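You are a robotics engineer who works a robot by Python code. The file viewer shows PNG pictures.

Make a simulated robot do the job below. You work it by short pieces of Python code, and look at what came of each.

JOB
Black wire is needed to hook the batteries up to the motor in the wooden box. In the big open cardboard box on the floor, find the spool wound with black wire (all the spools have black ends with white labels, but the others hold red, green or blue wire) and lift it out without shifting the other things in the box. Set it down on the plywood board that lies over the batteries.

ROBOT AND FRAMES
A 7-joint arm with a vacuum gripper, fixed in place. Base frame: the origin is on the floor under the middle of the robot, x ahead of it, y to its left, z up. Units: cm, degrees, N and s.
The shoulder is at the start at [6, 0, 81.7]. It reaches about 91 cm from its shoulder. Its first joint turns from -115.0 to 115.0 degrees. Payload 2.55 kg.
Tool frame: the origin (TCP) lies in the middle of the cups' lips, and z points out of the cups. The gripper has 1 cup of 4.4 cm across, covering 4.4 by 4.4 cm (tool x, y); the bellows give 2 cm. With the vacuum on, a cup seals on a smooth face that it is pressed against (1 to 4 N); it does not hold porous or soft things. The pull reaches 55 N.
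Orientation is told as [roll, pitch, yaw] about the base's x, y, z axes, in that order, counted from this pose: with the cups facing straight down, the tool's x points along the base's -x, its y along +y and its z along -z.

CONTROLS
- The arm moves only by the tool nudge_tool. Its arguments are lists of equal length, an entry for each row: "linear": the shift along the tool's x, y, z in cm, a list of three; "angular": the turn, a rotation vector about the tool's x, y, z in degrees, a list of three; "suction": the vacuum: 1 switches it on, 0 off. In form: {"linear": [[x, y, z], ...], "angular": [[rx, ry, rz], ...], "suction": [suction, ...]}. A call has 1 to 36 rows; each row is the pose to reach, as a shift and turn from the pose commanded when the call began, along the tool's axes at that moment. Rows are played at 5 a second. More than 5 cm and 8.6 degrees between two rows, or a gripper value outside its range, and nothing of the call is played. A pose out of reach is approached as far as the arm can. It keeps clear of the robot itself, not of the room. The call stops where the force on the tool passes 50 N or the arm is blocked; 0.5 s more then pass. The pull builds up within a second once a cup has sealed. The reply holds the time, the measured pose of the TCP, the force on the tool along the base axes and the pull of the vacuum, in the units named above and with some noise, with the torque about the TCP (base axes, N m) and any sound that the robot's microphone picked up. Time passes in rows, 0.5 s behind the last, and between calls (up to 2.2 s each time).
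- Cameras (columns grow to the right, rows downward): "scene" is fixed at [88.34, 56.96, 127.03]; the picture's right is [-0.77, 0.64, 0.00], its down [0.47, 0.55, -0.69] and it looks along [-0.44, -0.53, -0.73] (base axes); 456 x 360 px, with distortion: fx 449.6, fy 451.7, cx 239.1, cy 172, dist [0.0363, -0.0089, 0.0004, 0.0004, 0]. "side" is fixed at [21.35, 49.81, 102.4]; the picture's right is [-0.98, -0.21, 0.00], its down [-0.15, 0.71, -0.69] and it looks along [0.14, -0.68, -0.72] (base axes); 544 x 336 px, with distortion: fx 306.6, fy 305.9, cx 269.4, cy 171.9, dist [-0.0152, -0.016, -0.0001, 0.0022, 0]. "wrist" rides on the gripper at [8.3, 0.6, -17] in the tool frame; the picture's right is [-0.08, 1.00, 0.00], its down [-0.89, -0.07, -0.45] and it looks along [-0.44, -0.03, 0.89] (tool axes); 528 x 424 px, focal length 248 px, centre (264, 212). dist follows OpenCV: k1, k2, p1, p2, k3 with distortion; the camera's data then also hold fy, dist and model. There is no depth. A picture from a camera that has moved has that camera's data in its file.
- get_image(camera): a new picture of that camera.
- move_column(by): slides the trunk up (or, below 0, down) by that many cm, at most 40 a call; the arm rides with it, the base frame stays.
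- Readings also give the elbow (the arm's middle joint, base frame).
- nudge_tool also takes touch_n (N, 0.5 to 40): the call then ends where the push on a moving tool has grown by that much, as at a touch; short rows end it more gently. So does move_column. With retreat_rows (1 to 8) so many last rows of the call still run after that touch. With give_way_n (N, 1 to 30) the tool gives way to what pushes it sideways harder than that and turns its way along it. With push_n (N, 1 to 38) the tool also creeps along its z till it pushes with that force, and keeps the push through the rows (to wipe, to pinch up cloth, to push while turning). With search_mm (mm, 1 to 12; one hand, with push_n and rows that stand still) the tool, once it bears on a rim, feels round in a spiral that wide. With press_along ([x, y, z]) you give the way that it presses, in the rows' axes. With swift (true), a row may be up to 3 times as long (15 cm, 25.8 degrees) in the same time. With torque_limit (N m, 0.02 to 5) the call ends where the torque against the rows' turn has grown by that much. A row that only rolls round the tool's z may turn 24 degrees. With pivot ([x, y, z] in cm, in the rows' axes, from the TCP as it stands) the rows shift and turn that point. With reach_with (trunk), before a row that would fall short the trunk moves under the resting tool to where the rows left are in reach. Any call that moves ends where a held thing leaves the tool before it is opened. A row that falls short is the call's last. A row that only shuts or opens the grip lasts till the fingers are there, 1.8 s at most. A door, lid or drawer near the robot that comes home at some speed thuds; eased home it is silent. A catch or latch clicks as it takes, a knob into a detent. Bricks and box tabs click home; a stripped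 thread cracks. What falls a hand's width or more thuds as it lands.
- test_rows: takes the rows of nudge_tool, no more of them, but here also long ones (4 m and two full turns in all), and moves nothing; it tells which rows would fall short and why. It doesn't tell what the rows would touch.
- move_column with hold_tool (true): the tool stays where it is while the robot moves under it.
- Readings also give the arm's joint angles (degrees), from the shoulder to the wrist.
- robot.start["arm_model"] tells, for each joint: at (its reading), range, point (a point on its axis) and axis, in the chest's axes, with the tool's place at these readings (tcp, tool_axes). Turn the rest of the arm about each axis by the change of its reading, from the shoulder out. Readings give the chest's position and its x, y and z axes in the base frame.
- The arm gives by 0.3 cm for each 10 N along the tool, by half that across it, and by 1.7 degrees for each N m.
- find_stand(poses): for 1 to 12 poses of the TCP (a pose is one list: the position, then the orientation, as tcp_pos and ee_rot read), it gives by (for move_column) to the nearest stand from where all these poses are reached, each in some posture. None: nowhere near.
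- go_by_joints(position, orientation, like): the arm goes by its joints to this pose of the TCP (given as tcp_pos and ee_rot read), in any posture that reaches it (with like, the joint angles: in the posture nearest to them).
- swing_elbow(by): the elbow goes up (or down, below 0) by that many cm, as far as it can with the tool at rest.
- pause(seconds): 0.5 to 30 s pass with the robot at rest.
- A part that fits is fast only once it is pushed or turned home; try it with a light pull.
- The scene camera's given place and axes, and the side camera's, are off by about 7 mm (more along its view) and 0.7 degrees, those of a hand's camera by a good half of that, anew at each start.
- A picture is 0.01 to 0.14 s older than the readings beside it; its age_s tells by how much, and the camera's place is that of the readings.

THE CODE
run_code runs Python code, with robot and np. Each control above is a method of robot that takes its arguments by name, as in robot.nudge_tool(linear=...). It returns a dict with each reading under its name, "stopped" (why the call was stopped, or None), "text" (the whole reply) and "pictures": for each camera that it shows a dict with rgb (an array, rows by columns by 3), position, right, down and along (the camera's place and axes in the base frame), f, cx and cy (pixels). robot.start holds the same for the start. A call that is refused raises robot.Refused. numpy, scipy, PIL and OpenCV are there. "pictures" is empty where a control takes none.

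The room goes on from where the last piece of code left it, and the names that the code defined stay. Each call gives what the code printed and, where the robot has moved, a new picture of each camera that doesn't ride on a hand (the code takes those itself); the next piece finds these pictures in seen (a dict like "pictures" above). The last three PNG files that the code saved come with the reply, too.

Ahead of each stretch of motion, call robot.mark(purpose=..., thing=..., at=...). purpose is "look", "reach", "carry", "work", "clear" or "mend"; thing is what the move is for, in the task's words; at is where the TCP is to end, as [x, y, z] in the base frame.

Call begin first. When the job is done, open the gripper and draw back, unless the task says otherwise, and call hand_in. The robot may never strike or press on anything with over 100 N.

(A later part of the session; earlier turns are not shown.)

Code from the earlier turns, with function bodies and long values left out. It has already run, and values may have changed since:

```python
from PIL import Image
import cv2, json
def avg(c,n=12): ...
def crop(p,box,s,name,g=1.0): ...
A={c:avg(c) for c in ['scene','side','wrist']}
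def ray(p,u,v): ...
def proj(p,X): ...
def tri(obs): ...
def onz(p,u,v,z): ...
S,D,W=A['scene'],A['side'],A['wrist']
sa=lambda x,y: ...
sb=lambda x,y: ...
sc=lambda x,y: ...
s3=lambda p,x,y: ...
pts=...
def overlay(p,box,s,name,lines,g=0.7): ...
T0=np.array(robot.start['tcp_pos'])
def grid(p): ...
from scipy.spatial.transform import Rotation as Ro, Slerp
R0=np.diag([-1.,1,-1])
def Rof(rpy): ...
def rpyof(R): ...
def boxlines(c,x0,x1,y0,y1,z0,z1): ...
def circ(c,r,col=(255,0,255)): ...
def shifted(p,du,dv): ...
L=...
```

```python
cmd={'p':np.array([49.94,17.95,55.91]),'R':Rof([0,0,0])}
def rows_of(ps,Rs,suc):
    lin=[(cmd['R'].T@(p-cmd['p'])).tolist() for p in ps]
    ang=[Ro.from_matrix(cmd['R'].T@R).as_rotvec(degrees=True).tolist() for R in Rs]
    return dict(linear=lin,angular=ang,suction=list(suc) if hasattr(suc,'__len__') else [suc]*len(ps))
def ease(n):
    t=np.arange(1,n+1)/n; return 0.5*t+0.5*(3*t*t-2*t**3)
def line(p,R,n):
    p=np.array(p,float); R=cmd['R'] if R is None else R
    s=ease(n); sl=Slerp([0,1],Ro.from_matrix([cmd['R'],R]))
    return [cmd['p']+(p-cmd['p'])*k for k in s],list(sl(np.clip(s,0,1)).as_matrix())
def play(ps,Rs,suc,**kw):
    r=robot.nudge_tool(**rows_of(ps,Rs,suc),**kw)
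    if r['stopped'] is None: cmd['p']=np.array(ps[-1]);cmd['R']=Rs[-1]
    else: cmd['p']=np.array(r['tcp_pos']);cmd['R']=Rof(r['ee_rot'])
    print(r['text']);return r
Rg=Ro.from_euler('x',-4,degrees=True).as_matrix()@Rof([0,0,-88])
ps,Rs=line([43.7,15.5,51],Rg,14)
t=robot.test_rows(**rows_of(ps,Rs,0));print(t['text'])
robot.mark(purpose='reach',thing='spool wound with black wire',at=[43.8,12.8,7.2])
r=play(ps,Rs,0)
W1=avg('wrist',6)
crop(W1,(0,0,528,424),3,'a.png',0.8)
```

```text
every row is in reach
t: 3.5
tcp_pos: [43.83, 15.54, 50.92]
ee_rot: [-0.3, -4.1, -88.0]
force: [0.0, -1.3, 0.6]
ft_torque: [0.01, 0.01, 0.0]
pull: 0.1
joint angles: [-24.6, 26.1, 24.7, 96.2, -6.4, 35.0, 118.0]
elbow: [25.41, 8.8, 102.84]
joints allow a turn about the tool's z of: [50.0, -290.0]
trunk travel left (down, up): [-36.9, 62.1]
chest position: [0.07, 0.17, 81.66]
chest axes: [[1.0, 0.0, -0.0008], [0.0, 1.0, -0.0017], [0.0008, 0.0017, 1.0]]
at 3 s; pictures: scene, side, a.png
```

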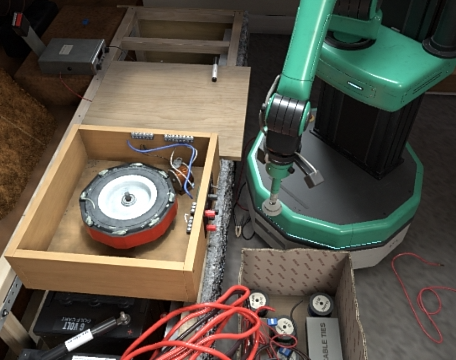

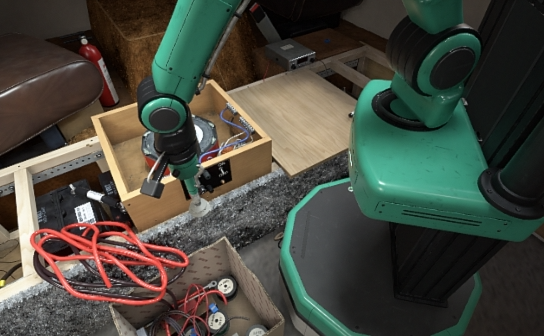

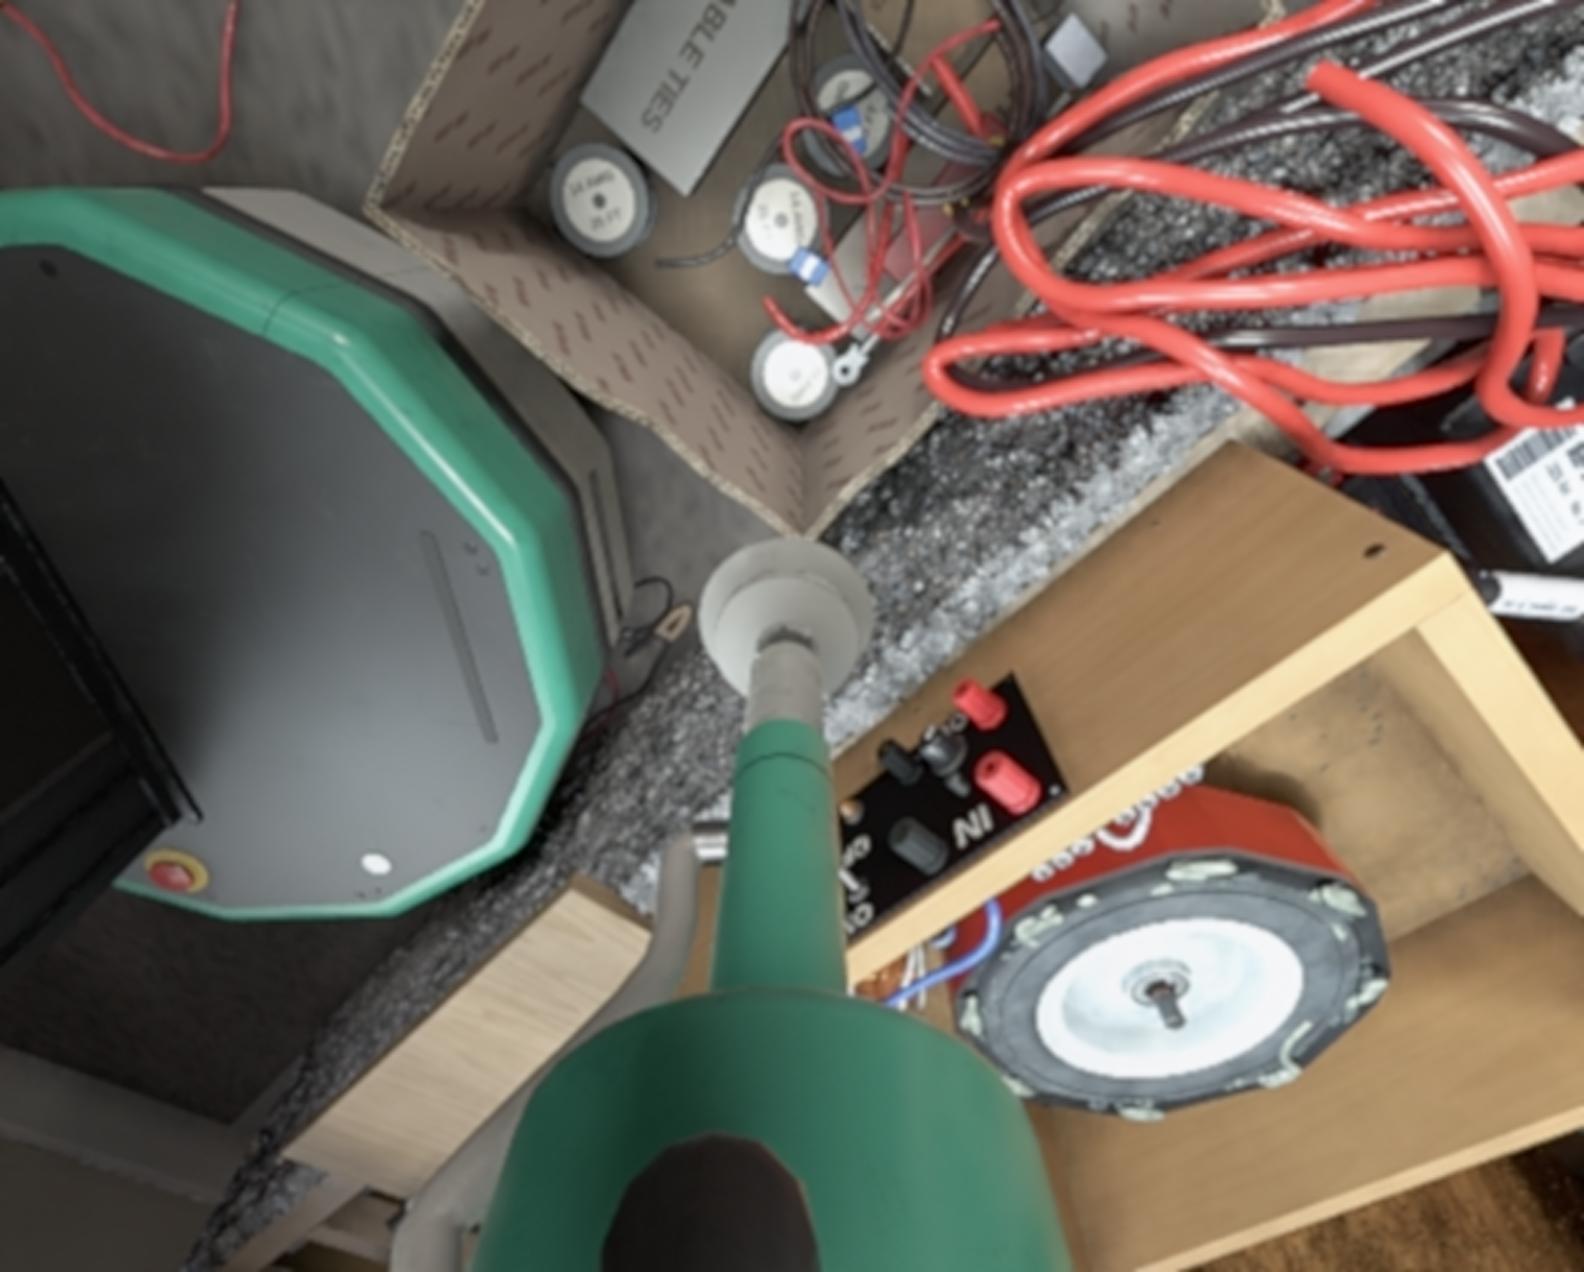

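```python
S1=avg('scene',6);D1=avg('side',6);T1=r
r=robot.move_column(by=-20);print(r['text'])
cmd['p']=cmd['p']+[0,0,-20]
W2=avg('wrist',8);S2=avg('scene',6);D2=avg('side',6);T2=r
crop(W2,(0,0,528,424),3,'a.png',0.8)
crop(W2,(215,70,335,180),10,'b.png',0.7)
```

```text
t: 6.7
tcp_pos: [43.86, 15.43, 31.11]
ee_rot: [-0.3, -4.1, -87.9]
force: [-0.2, -0.1, 0.3]
ft_torque: [-0.02, 0.03, 0.01]
pull: 0.0
joint angles: [-24.6, 25.8, 25.2, 95.8, -6.3, 35.2, 117.8]
elbow: [25.2, 8.75, 83.07]
trunk travel left (down, up): [-16.9, 82.1]
chest position: [0.05, 0.13, 61.51]
chest axes: [[1.0, 0.0, -0.0008], [0.0, 1.0, -0.0017], [0.0008, 0.0017, 1.0]]
at 7 s; pictures: scene, side, a.png, b.png
```

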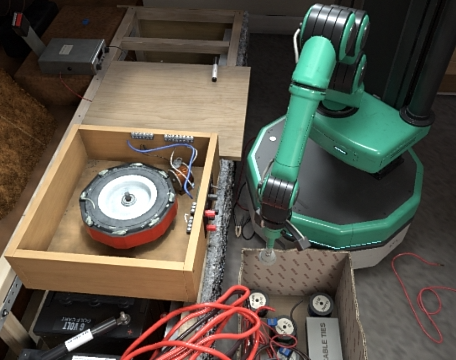

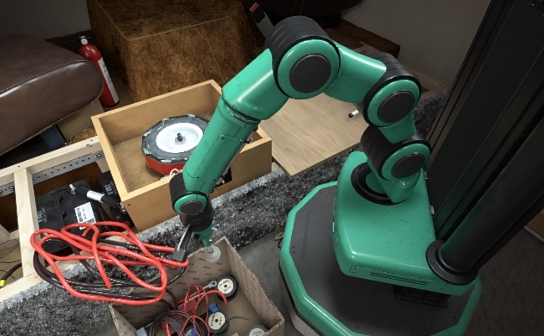

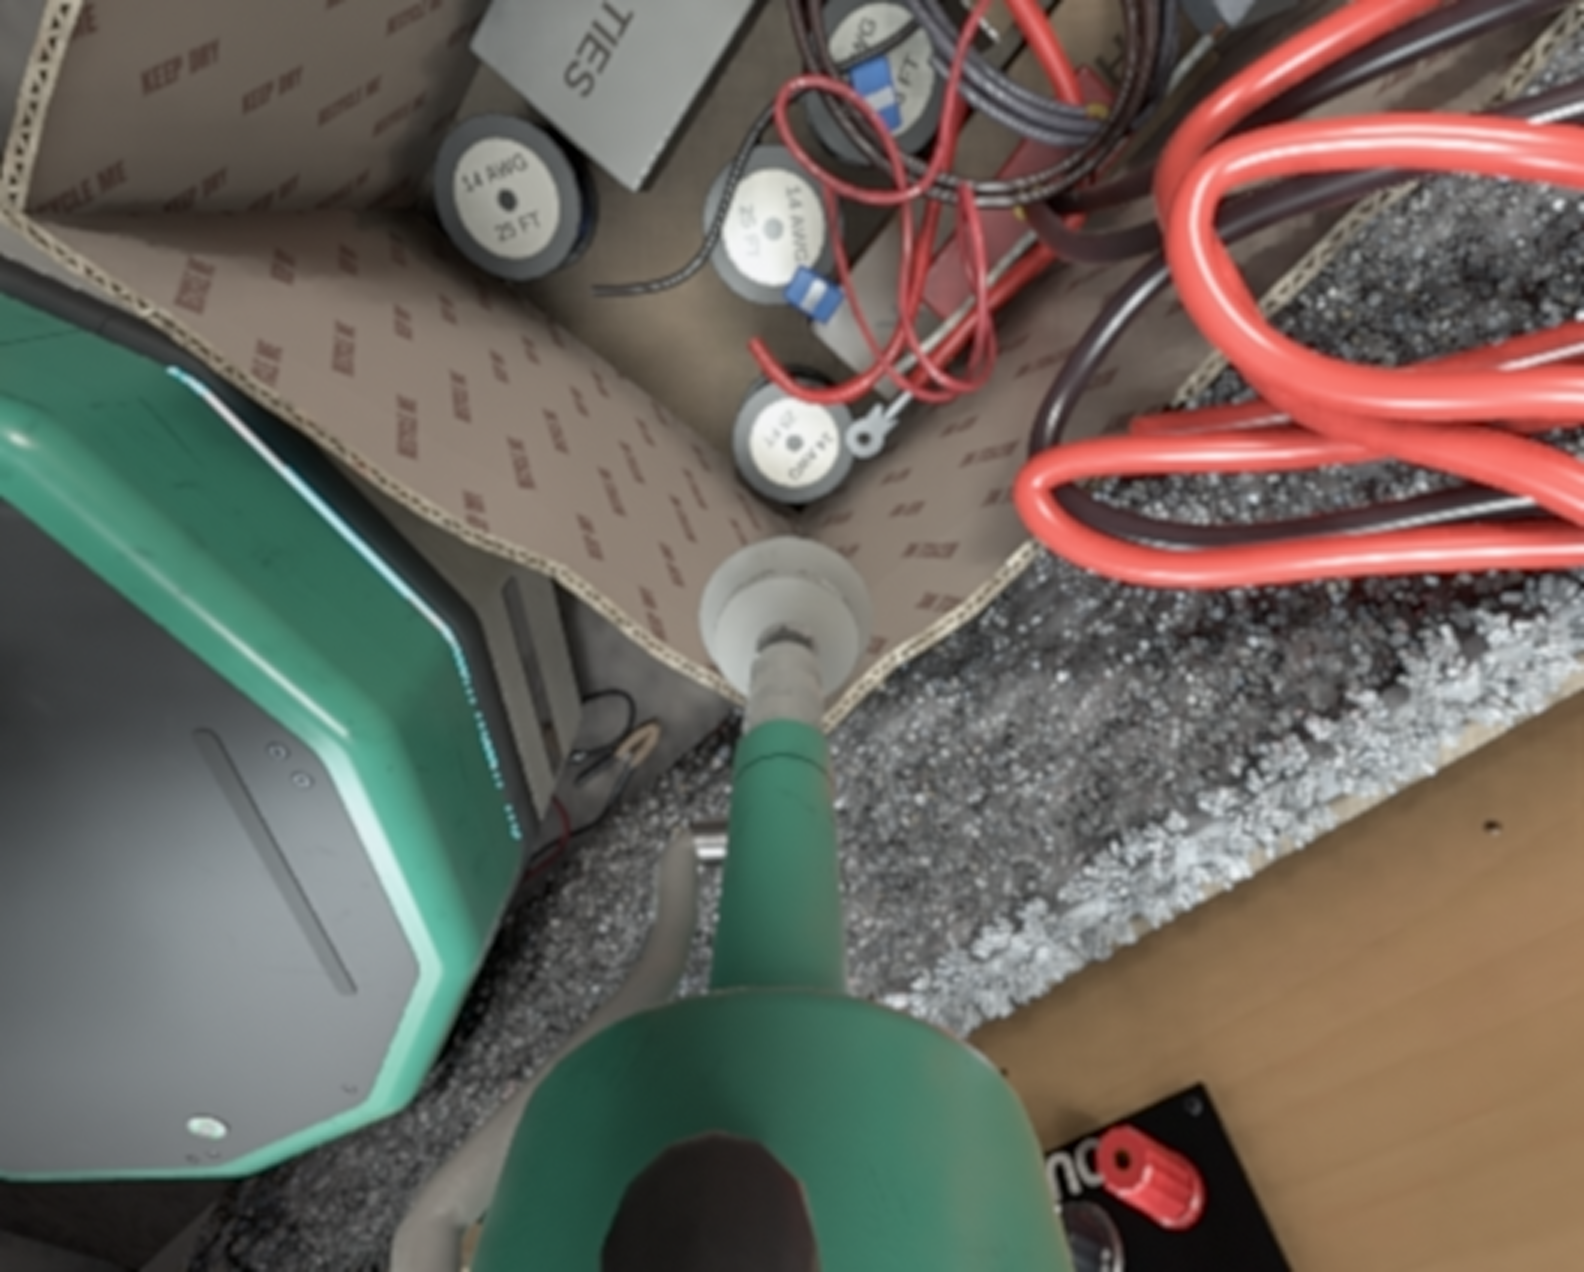

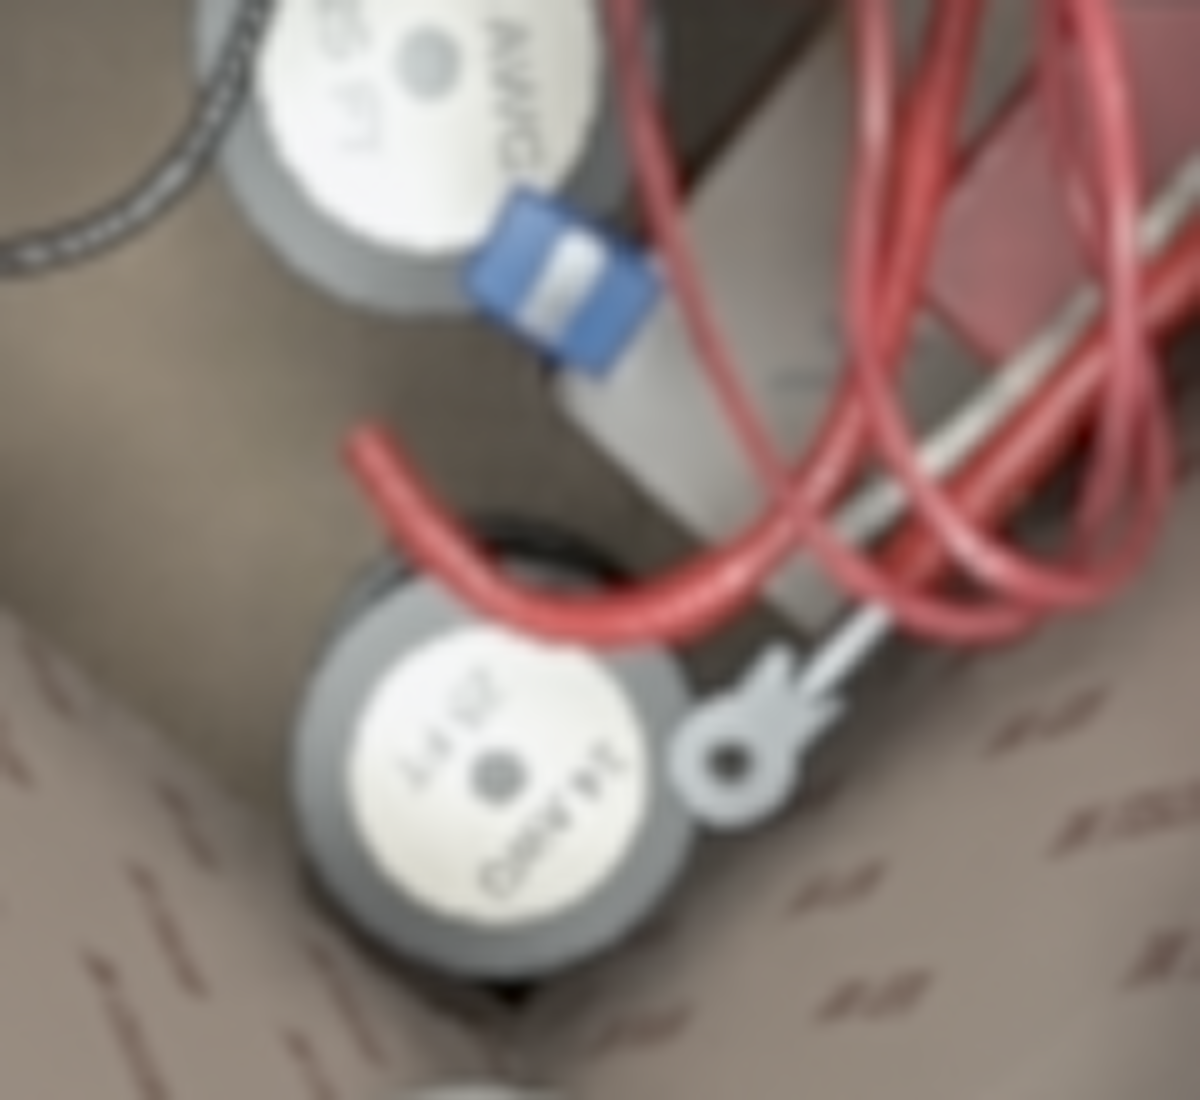

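```python
from scipy.optimize import least_squares
w2=lambda x,y:(W2,215+x/10-.5,70+y/10-.5)
obs={
'A':[sa(271,303),sb(656,260),sc(250,808),s3(W1,796,375),w2(497,777)],
'B':[sa(546,568),sb(566,606),sc(597,759),s3(W1,782,219),w2(428,66)],
'C':[sa(914,334),sc(643,240),s3(W1,600,201),s3(W2,508,200)],
'redtip':[sa(452,405),sb(665,445),sc(425,720),s3(W1,768,297),w2(362,437)],
'blueconn':[sa(424,512),sb(535,475),sc(503,836),s3(W1,809,266),w2(563,285)],
'ring':[sb(537,235),sc(269,946),s3(W1,846,370),w2(733,765)],
'boxc1':[s3(S,727,748),s3(D,675,711),s3(W,592,327)],
'boxc2':[s3(S,1048,757),s3(D,851,958),s3(W1,370,208),s3(W2,8,215)],
'ties':[sa(765,475),sc(648,500),sb(768,728),s3(W1,686,195),s3(W2,637,190)],
'blktip':[sa(730,298),sb(890,598),sc(499,402),s3(W1,657,264),s3(W2,594,290)],
'wb_near':[s3(S,575,815),s3(D,365,600),s3(W1,1450,553)],
'screw':[s3(D,387,613),s3(W,718,781),s3(W1,1374,550)],
'wb2':[s3(S,655,402),s3(D,815,418)],
'wb3':[s3(S,222,373),s3(D,637,238)],
'wb4':[s3(S,14,767),s3(D,273,350),s3(W,340,1185)],
'pen':[s3(S,643,240),s3(D,1052,345)],
}
def kind(p): return 0 if abs(p['f']-449.6)<1 else 1 if abs(p['f']-306.6)<1 else 2
def corr(p,x):
    k=kind(p);e=x[6*k:6*k+6];M=np.stack([p['right'],p['down'],p['along']],1)
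    M2=M@Ro.from_rotvec(e[3:],degrees=True).as_matrix()
    q=dict(p);q['position']=p['position']+M@e[:3];q['right'],q['down'],q['along']=M2.T;return q
keys=list(obs)
X0=np.array([tri(obs[k])[0] for k in keys])
known=[(S,225+404/12-.5,135+976/12-.5,T0),(D,90+778/11-.5,105+1026/11-.5,T0)]
cupedge=[s3(W2,*e) for e in [(700,618),(873,618),(787,537),(722,563),(851,563)]]
Rt2=Rof(T2['ee_rot']);pt2=np.array(T2['tcp_pos'])
def res(x):
    X=x[18:].reshape(-1,3);o=[]
    for k,Xk in zip(keys,X):
        for p,u,v in obs[k]: o+=list((proj(corr(p,x),Xk)[0]-[u,v])/(0.3 if k in('A','B','C','ring','screw') else 0.7))
    for p,u,v,Xk in known: o+=list((proj(corr(p,x),Xk)[0]-[u,v])/0.8)
    for p,u,v in cupedge:
        oo,d=ray(corr(p,x),u,v);oo=Rt2.T@(oo-pt2);d=Rt2.T@d;q=oo-d*oo[2]/d[2];o.append((np.hypot(*q[:2])-2.2)/0.12)
    o+=list(x[:18]/np.array([.5,.5,.9,.5,.5,.5]*2+[.3,.3,.5,.3,.3,.3]))
    return np.array(o)
sol=least_squares(res,np.r_[np.zeros(18),X0.ravel()],loss='soft_l1',diff_step=None)
CX=sol.x;print(CX[:18].reshape(3,6).round(2),sol.cost)
for k,X in zip(keys,CX[18:].reshape(-1,3)): print(k,X.round(2),[(proj(corr(p,CX),X)[0]-[u,v]).round(1).tolist() for p,u,v in obs[k]])
PA=CX[18:21]
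Wc=corr(W2,CX)
for e in [(295,775),(500,980),(350,775),(648,775),(668,765),(800,765)]:
    q=onz(Wc,*w2(*e)[1:],PA[2]);print(e,q,np.linalg.norm(q-PA).round(2))
print('rim')
for e in [(735,695),(660,652),(570,578),(450,525),(835,712),(890,660),(960,615),(1025,555)]:
    print(e,onz(Wc,*s3(W2,*e)[1:],25.8))
```

```text
[[ 0.22 -0.35 -0.9  -0.68  0.07  0.11]
 [ 0.21 -0.04 -0.98 -0.27  0.03 -0.04]
 [ 0.17  0.5  -0.2   0.41 -0.08 -0.13]] 15.384818570715751
A [43.81 12.58  4.69] [[0.0, 0.1], [0.1, -0.1], [0.0, 0.1], [-0.1, -0.6], [-0.0, 0.3]]
B [43.24 23.58  4.82] [[0.0, 0.0], [0.0, -0.0], [0.0, 0.1], [-0.1, -0.0], [0.0, 0.0]]
C [30.02 25.43  4.74] [[0.0, -0.0], [0.0, -0.0], [0.0, -0.6], [0.0, 0.2]]
redtip [41.82 18.29  4.57] [[0.1, 0.0], [-0.1, 0.2], [0.0, 0.5], [-0.3, 0.2], [-0.1, 0.0]]
blueconn [45.16 20.51  5.98] [[0.0, -0.0], [-0.1, 0.2], [0.1, 0.0], [0.1, -0.3], [-0.1, 0.4]]
ring [47.91 12.72  4.88] [[-0.0, 0.0], [-0.0, 0.1], [0.1, -0.1], [-0.1, 0.0]]
boxc1 [44.03  6.09 24.28] [[0.3, 0.0], [-0.3, 0.3], [-0.4, 0.0]]
boxc2 [22.86 25.29 24.52] [[-0.4, -0.2], [0.2, 0.3], [0.3, -0.1], [-0.1, 0.0]]
ties [36.37 25.51  4.29] [[-0.2, 0.2], [0.4, 0.1], [-0.0, 0.1], [0.4, -0.5], [-0.5, 0.9]]
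blktip [33.61 21.17  4.88] [[-0.6, 0.3], [0.3, -0.4], [0.3, 0.0], [-0.2, -0.7], [-0.1, 0.3]]
wb_near [64.78 13.97 45.92] [[-0.2, -0.5], [-0.2, 1.0], [-0.0, 0.0]]
screw [63.69 13.41 44.26] [[0.1, -0.2], [-0.1, -0.1], [0.1, -0.1]]
wb2 [ 34.47 -15.41  45.8 ] [[-0.1, -0.3], [-0.1, 0.3]]
wb3 [ 62.43 -43.98  45.76] [[0.0, 0.1], [0.0, -0.1]]
wb4 [ 92.5  -14.52  45.88] [[0.1, 0.1], [-0.3, -0.2], [-0.2, -0.2]]
pen [ 11.13 -47.73  34.87] [[-0.0, -0.3], [-0.1, 0.3]]
(295, 775) [40.29 12.82  4.69] 3.53
(500, 980) [43.71  8.92  4.69] 3.66
(350, 775) [41.25 12.78  4.69] 2.57
(648, 775) [46.46 12.56  4.69] 2.65
(668, 765) [46.81 12.72  4.69] 3.0
(800, 765) [49.11 12.62  4.69] 5.3
rim
(735, 695) [41.59  9.49 25.8 ]
(660, 652) [39.14 11.4  25.8 ]
(570, 578) [36.56 14.35 25.8 ]
(450, 525) [33.13 16.34 25.8 ]
(835, 712) [45.17  8.59 25.8 ]
(890, 660) [47.13 10.74 25.8 ]
(960, 615) [49.44 12.43 25.8 ]
(1025, 555) [51.38 14.55 25.8 ]
at 7 s; pictures: none, as the robot has not moved
```

```python
cmd['p']=np.array([43.8,15.45,31.05])
ps,Rs=line([43.7,13.7,16],None,9)
r=play(ps,Rs,0)
W3=avg('wrist',8);S3=avg('scene',6);D3=avg('side',6);T3=r
crop(W3,(0,0,528,424),3,'a.png',0.8)
crop(W3,(215,100,335,210),10,'b.png',0.7)
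```

```text
t: 9.4
tcp_pos: [43.77, 13.71, 16.05]
ee_rot: [-0.3, -4.1, -87.9]
force: [-0.8, -0.3, -0.7]
ft_torque: [0.01, 0.02, -0.01]
pull: 0.0
joint angles: [-22.4, 46.4, 31.5, 83.7, -10.7, 20.4, 120.5]
elbow: [31.86, 10.23, 72.36]
joints allow a turn about the tool's z of: [50.0, -290.0]
trunk travel left (down, up): [-16.9, 82.1]
chest position: [0.06, 0.13, 61.52]
chest axes: [[1.0, 0.0, -0.001], [0.0, 1.0, -0.0018], [0.001, 0.0018, 1.0]]
at 9 s; pictures: scene, side, a.png, b.png
```

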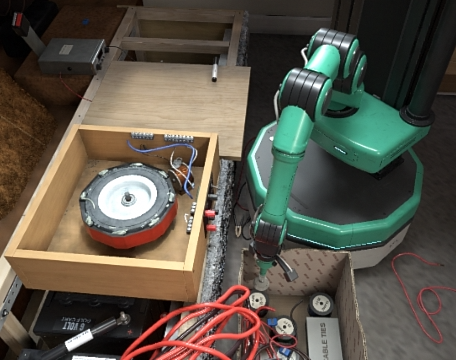

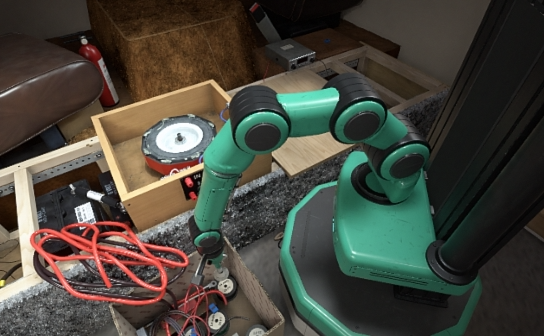

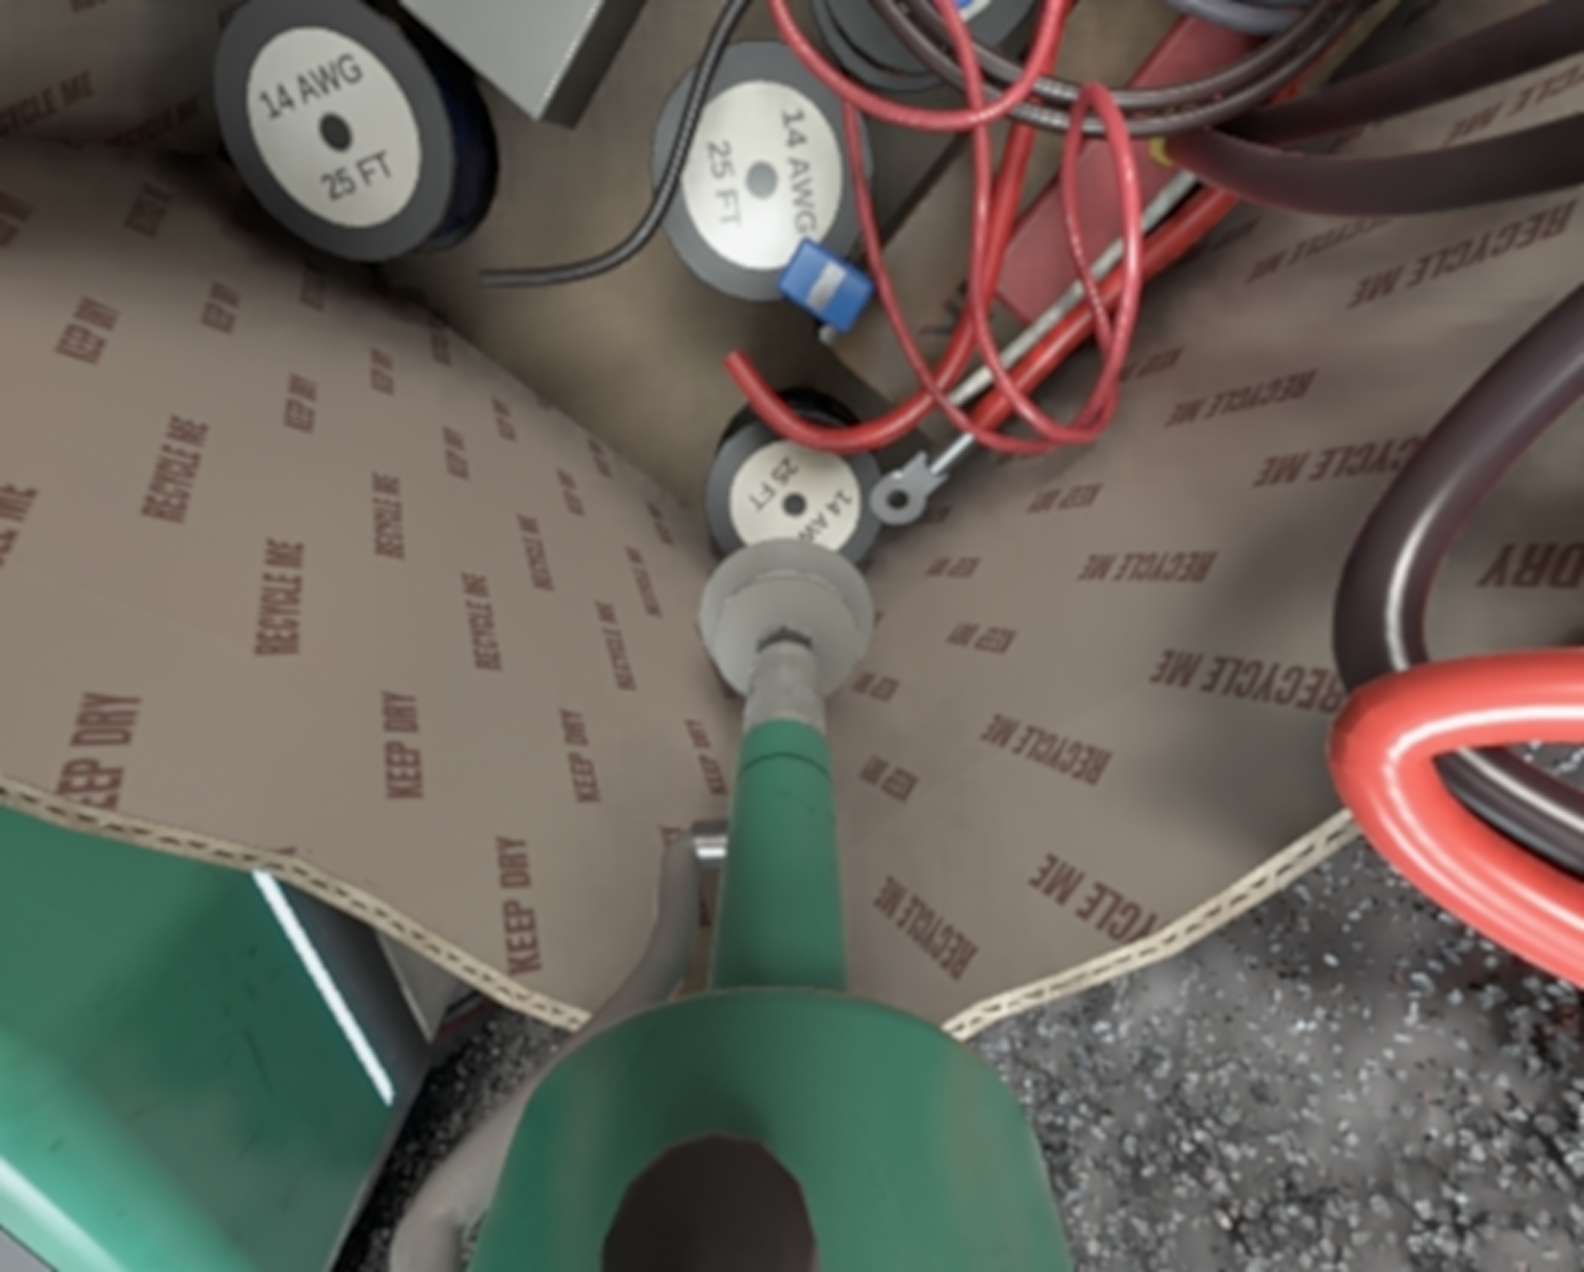

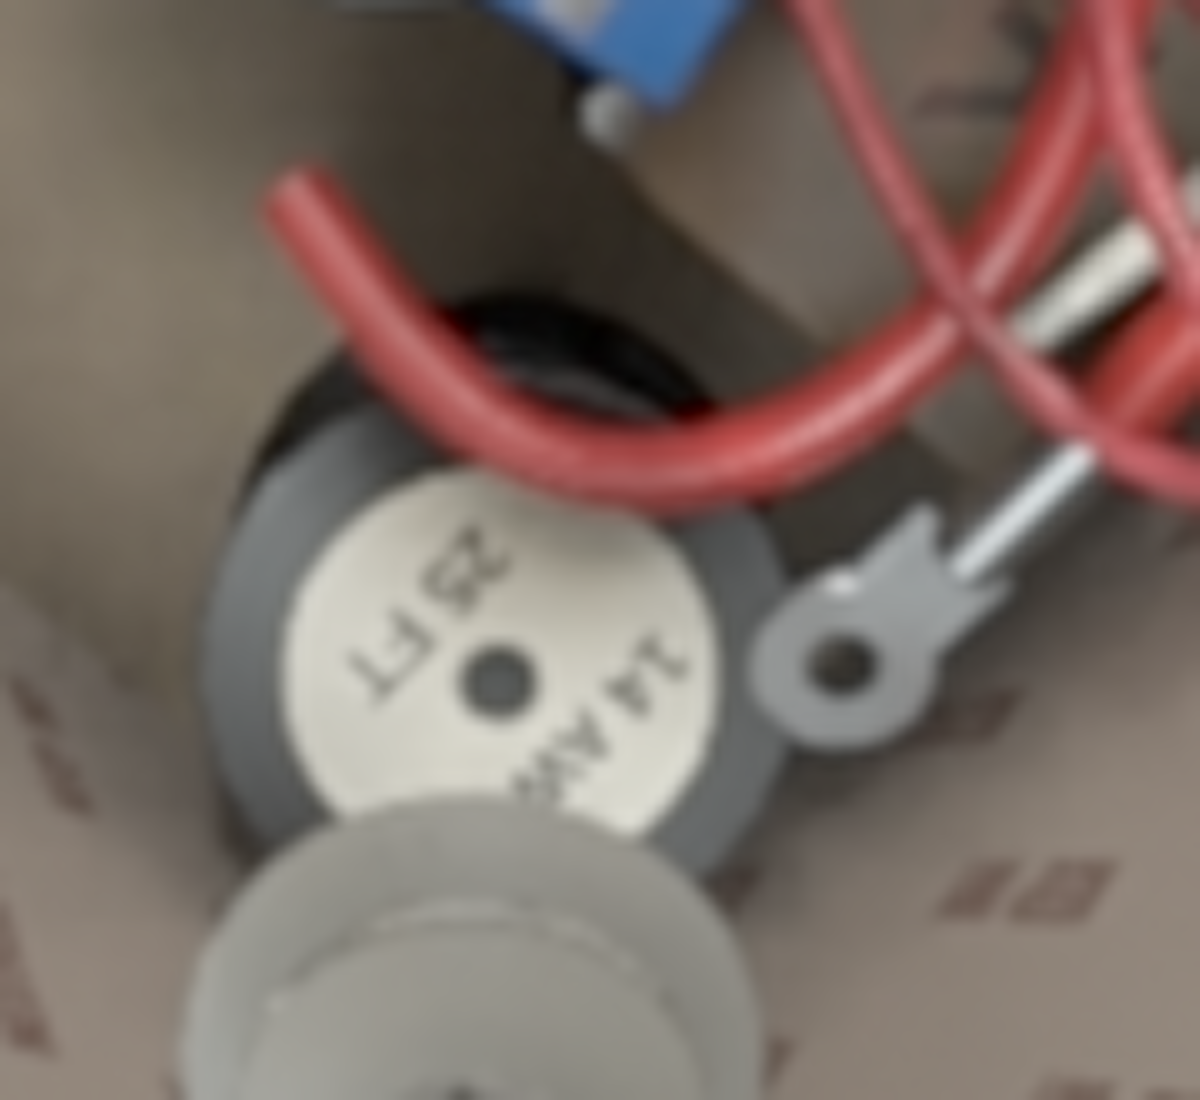

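```python
w3=lambda x,y:(W3,215+x/10-.5,100+y/10-.5)
obs['A'].append(w3(499,683));obs['B'].append(s3(W3,762,180));obs['C'].append(s3(W3,336,132))
obs['ring'].append(w3(841,664));obs['redtip'].append(w3(290,187));obs['blueconn'].append(s3(W3,826,285));obs['ties'].append(s3(W3,537,122));obs['blktip'].append(s3(W3,480,277))
X0=CX[18:].reshape(-1,3)
sol=least_squares(res,CX,loss='soft_l1');CX=sol.x;print(CX[:18].reshape(3,6).round(2),sol.cost)
for k,X in zip(keys,CX[18:].reshape(-1,3)): print(k,X.round(2),[(proj(corr(p,CX),X)[0]-[u,v]).round(1).tolist() for p,u,v in obs[k]])
PA=CX[18:21]
W3c=corr(W3,CX);W0c=corr(W,CX);Sc=corr(S,CX);Dc=corr(D,CX)
def dense(pl):
    pl=np.array(pl,float);return np.concatenate([np.linspace(pl[i],pl[i+1],30) for i in range(len(pl)-1)])
c0=dense([sc(*e)[1:] for e in [(425,720),(385,757),(355,800),(342,850),(350,905),(378,955),(420,990)]])
for e in [(360,300),(440,395),(520,445),(600,468),(680,470),(780,445),(880,385)]:
    best=min(((np.linalg.norm(c0-proj(W0c,onz(W3c,*w3(*e)[1:],z))[0],axis=1).min(),z) for z in np.arange(3.5,11,0.1)))
    q=onz(W3c,*w3(*e)[1:],best[1]);print(e,q,np.linalg.norm((q-PA)[:2]).round(2))
for e in [(203,680),(283,680),(720,680),(750,670),(560,368)]:
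    q=onz(W3c,*w3(*e)[1:],PA[2]);print(e,q,np.linalg.norm(q-PA).round(2))
print(W3['rgb'][133,268],W3['rgb'][134,274],W3['rgb'][60,156])
crop(W3,(60,0,360,200),4,'a.png',0.4)
```

```text
[[ 0.23 -0.25 -0.72 -0.61  0.08  0.12]
 [ 0.2   0.05 -0.88 -0.18 -0.02 -0.05]
 [ 0.1   0.48 -0.28  0.35  0.01 -0.14]] 18.911555182377246
A [43.85 12.63  5.04] [[0.0, 0.1], [0.1, -0.1], [0.0, 0.2], [-0.0, -0.6], [0.2, 0.5], [-0.2, -0.0]]
B [43.27 23.57  5.12] [[0.0, 0.1], [0.0, -0.0], [-0.0, 0.1], [-0.0, -0.1], [0.3, 0.1], [-0.2, -0.0]]
C [30.09 25.41  5.02] [[-0.0, 0.0], [-0.0, -0.0], [0.0, -0.7], [0.0, 0.3], [-0.0, -0.0]]
redtip [41.86 18.29  4.91] [[0.1, -0.0], [-0.1, 0.1], [-0.1, 0.5], [-0.3, 0.3], [0.1, 0.3], [-0.1, -0.3]]
blueconn [45.19 20.54  6.34] [[0.1, 0.0], [-0.2, 0.3], [0.2, 0.1], [0.2, -0.4], [0.2, 0.4], [-0.3, 0.1]]
ring [47.89 12.78  5.27] [[-0.0, 0.0], [-0.0, -0.0], [-0.0, -0.2], [-0.0, 0.2], [0.0, -0.1]]
boxc1 [44.05  6.14 24.5 ] [[0.3, 0.0], [-0.3, 0.3], [-0.3, 0.1]]
boxc2 [22.94 25.29 24.69] [[-0.4, -0.1], [0.2, 0.4], [0.4, -0.2], [-0.1, 0.2]]
ties [36.37 25.45  4.68] [[-0.1, -0.2], [0.2, -0.2], [0.1, -0.1], [0.1, -0.4], [-0.8, 1.3], [0.5, -0.3]]
blktip [33.68 21.2   5.35] [[-0.5, 0.1], [0.2, -0.4], [0.4, -0.0], [-0.2, -0.9], [-0.3, 0.4], [0.2, -0.0]]
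wb_near [64.75 14.03 46.02] [[-0.2, -0.4], [-0.2, 1.0], [-0.0, 0.0]]
screw [63.79 13.38 44.2 ] [[0.0, -0.1], [-0.0, -0.1], [0.0, -0.1]]
wb2 [ 34.54 -15.26  45.97] [[-0.1, -0.3], [-0.1, 0.3]]
wb3 [ 62.41 -43.68  46.  ] [[0.0, 0.1], [0.0, -0.1]]
wb4 [ 92.37 -14.39  46.05] [[0.1, 0.1], [-0.2, -0.2], [-0.1, -0.1]]
pen [ 11.33 -47.39  35.19] [[-0.0, -0.3], [-0.1, 0.3]]
(360, 300) [42.57 17.15  5.4 ] 4.7
(440, 395) [43.41 16.37  6.5 ] 3.77
(520, 445) [44.23 15.86  6.7 ] 3.25
(600, 468) [45.09 15.5   6.4 ] 3.13
(680, 470) [45.93 15.52  6.7 ] 3.56
(780, 445) [47.02 15.66  6.4 ] 4.38
(880, 385) [48.11 16.18  6.1 ] 5.54
(203, 680) [40.39 12.81  5.04] 3.47
(283, 680) [41.33 12.77  5.04] 2.53
(720, 680) [46.49 12.55  5.04] 2.64
(750, 670) [46.85 12.66  5.04] 3.0
(560, 368) [44.71 16.25  5.04] 3.72
[2.625 2.625 2.25 ] [0.625 0.5   0.25 ] [14.125 13.375 17.5  ]
at 9 s; pictures: a.png
```

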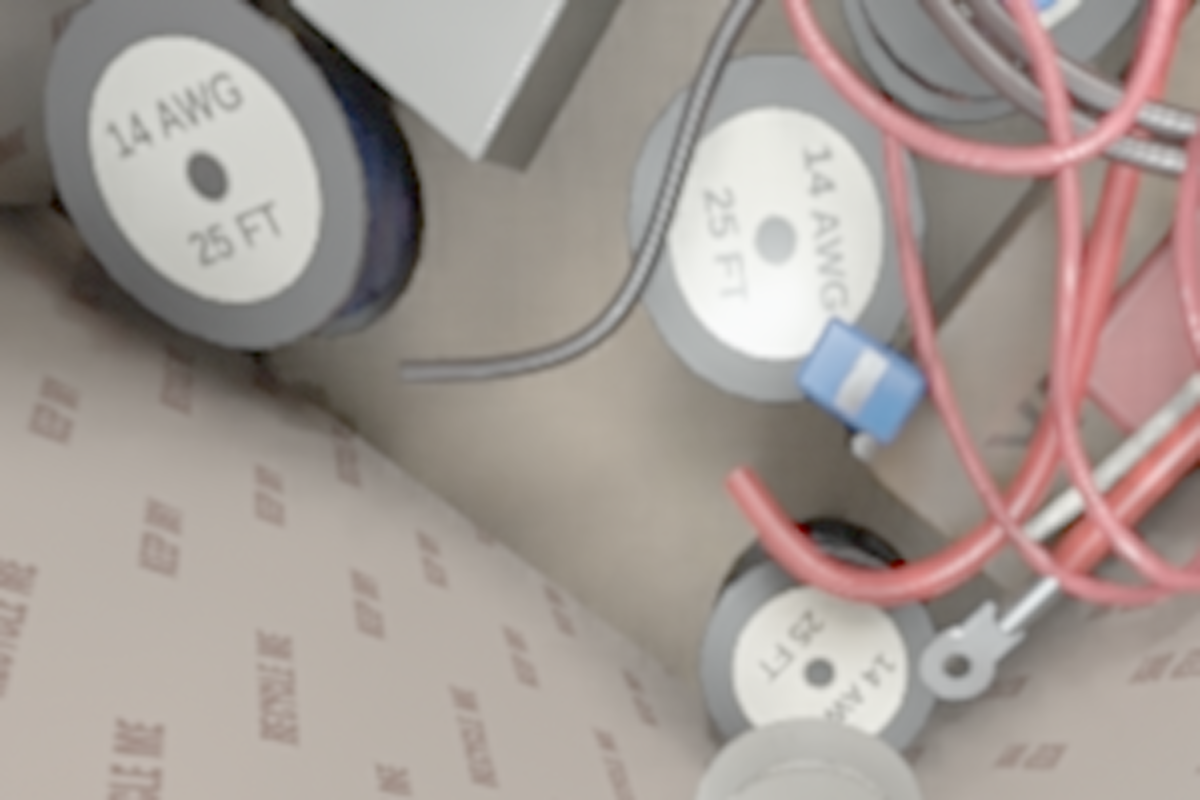

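```python
robot.mark(purpose='reach',thing='spool wound with black wire',at=[43.8,12.6,4.8])
ps,Rs=line([43.75,12.7,7.0],None,6)
print(robot.test_rows(**rows_of(ps+[np.array([43.75,12.6,3.8])],Rs+[Rs[-1]],0))['text'])
r=play(ps,Rs,0)
if r['stopped'] is None and np.linalg.norm(r['force'])<3:
    ps,Rs=line([43.75,12.6,3.9],None,9)
    r=play(ps,Rs,1,touch_n=3)
W4=avg('wrist',4)
crop(W4,(0,0,528,424),3,'a.png',0.8)
```

```text
every row is in reach
t: 11.0
tcp_pos: [43.71, 12.64, 6.96]
ee_rot: [-0.3, -4.1, -87.9]
force: [0.1, -0.1, -0.3]
ft_torque: [-0.03, 0.01, 0.02]
pull: 0.0
joint angles: [-21.1, 62.5, 32.1, 71.2, -13.5, 16.2, 122.1]
elbow: [33.33, 10.36, 64.34]
joints allow a turn about the tool's z of: [50.0, -300.0]
trunk travel left (down, up): [-16.9, 82.1]
chest position: [0.07, 0.13, 61.52]
chest axes: [[1.0, 0.0, -0.0012], [0.0, 1.0, -0.0018], [0.0012, 0.0018, 1.0]]
t: 12.7
tcp_pos: [43.66, 12.6, 5.78]
ee_rot: [-0.3, -4.2, -88.2]
force: [0.0, 0.2, 0.4]
ft_torque: [-0.02, 0.01, -0.02]
pull: 54.2
joint angles: [-21.1, 65.4, 31.9, 68.7, -13.7, 16.2, 122.4]
elbow: [33.46, 10.55, 62.56]
joints allow a turn about the tool's z of: [50.0, -300.0]
trunk travel left (down, up): [-16.9, 82.1]
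chest position: [-0.05, 0.07, 61.72]
chest axes: [[1.0, 0.0, 0.0018], [0.0, 1.0, -0.001], [-0.0018, 0.001, 1.0]]
stopped in row 6: the force on the tool changed by as much as was asked; the commanded pose now lies on the row's line, as far along as the tool got
at 13 s; pictures: scene, side, a.png
```

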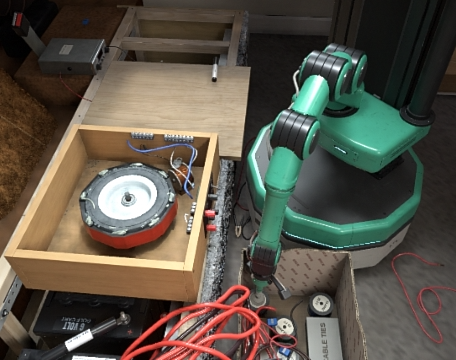

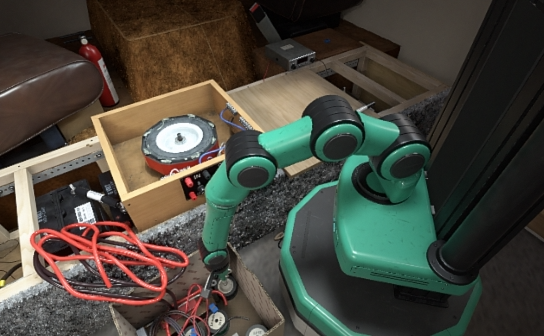

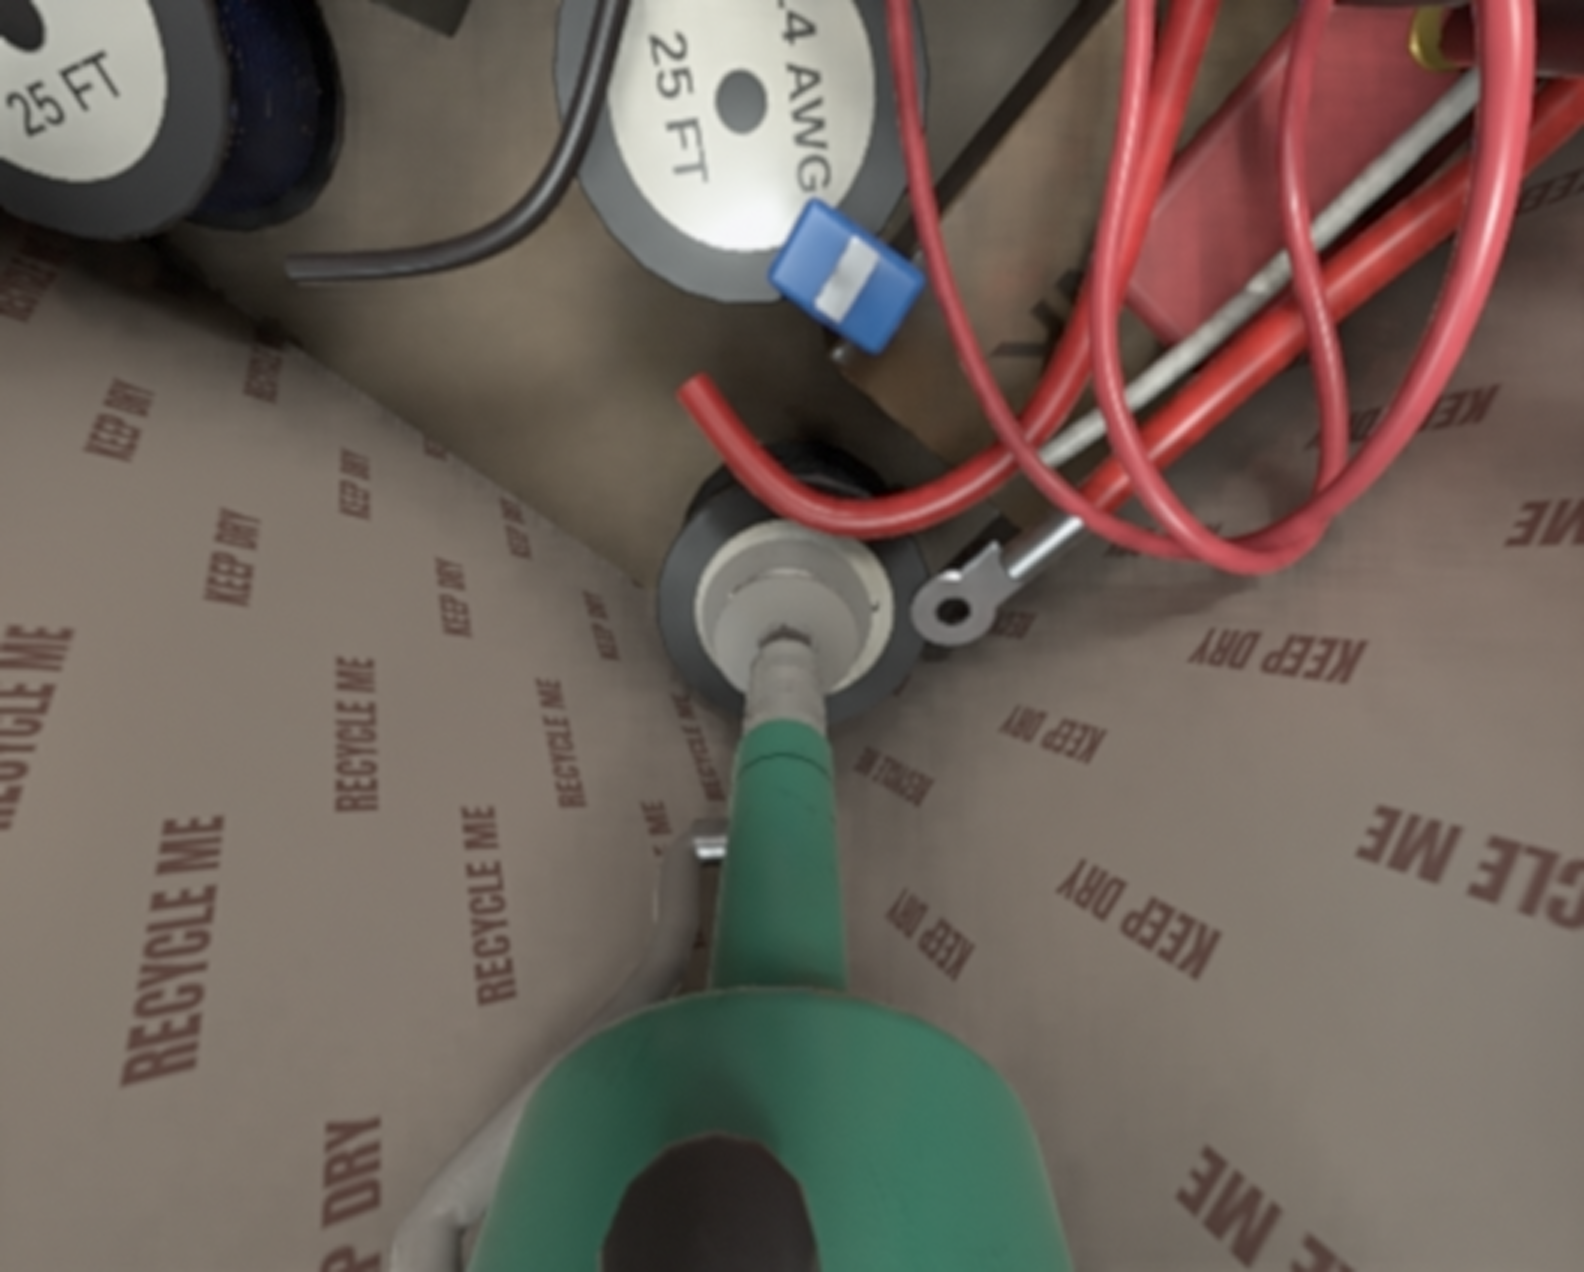

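```python
robot.mark(purpose='carry',thing='spool wound with black wire',at=[28,-42,40])
p0=cmd['p'].copy()
d=[(-.2,-.05,.08),(-.4,-.12,.18),(-.45,-.15,.45),(-.45,-.15,.9)]+[(-.45,-.15,z) for z in np.arange(1.4,4.0,.5)]
ps=[p0+k for k in d]
r=play(ps,[cmd['R']]*len(ps),1,touch_n=6)
W5=avg('wrist',4)
crop(W5,(0,0,528,424),3,'a.png',0.8)
```

```text
t: 15.7
tcp_pos: [43.36, 12.52, 9.61]
ee_rot: [-0.3, -4.2, -88.2]
force: [0.4, 0.4, -0.9]
ft_torque: [0.0, 0.03, -0.01]
pull: 54.6
joint angles: [-21.1, 57.2, 33.3, 75.2, -13.4, 16.5, 122.1]
elbow: [32.94, 10.45, 66.53]
joints allow a turn about the tool's z of: [50.0, -300.0]
trunk travel left (down, up): [-16.9, 82.1]
chest position: [-0.05, 0.07, 61.72]
chest axes: [[1.0, 0.0, 0.0018], [0.0, 1.0, -0.001], [-0.0018, 0.001, 1.0]]
at 16 s; pictures: scene, side, a.png
```

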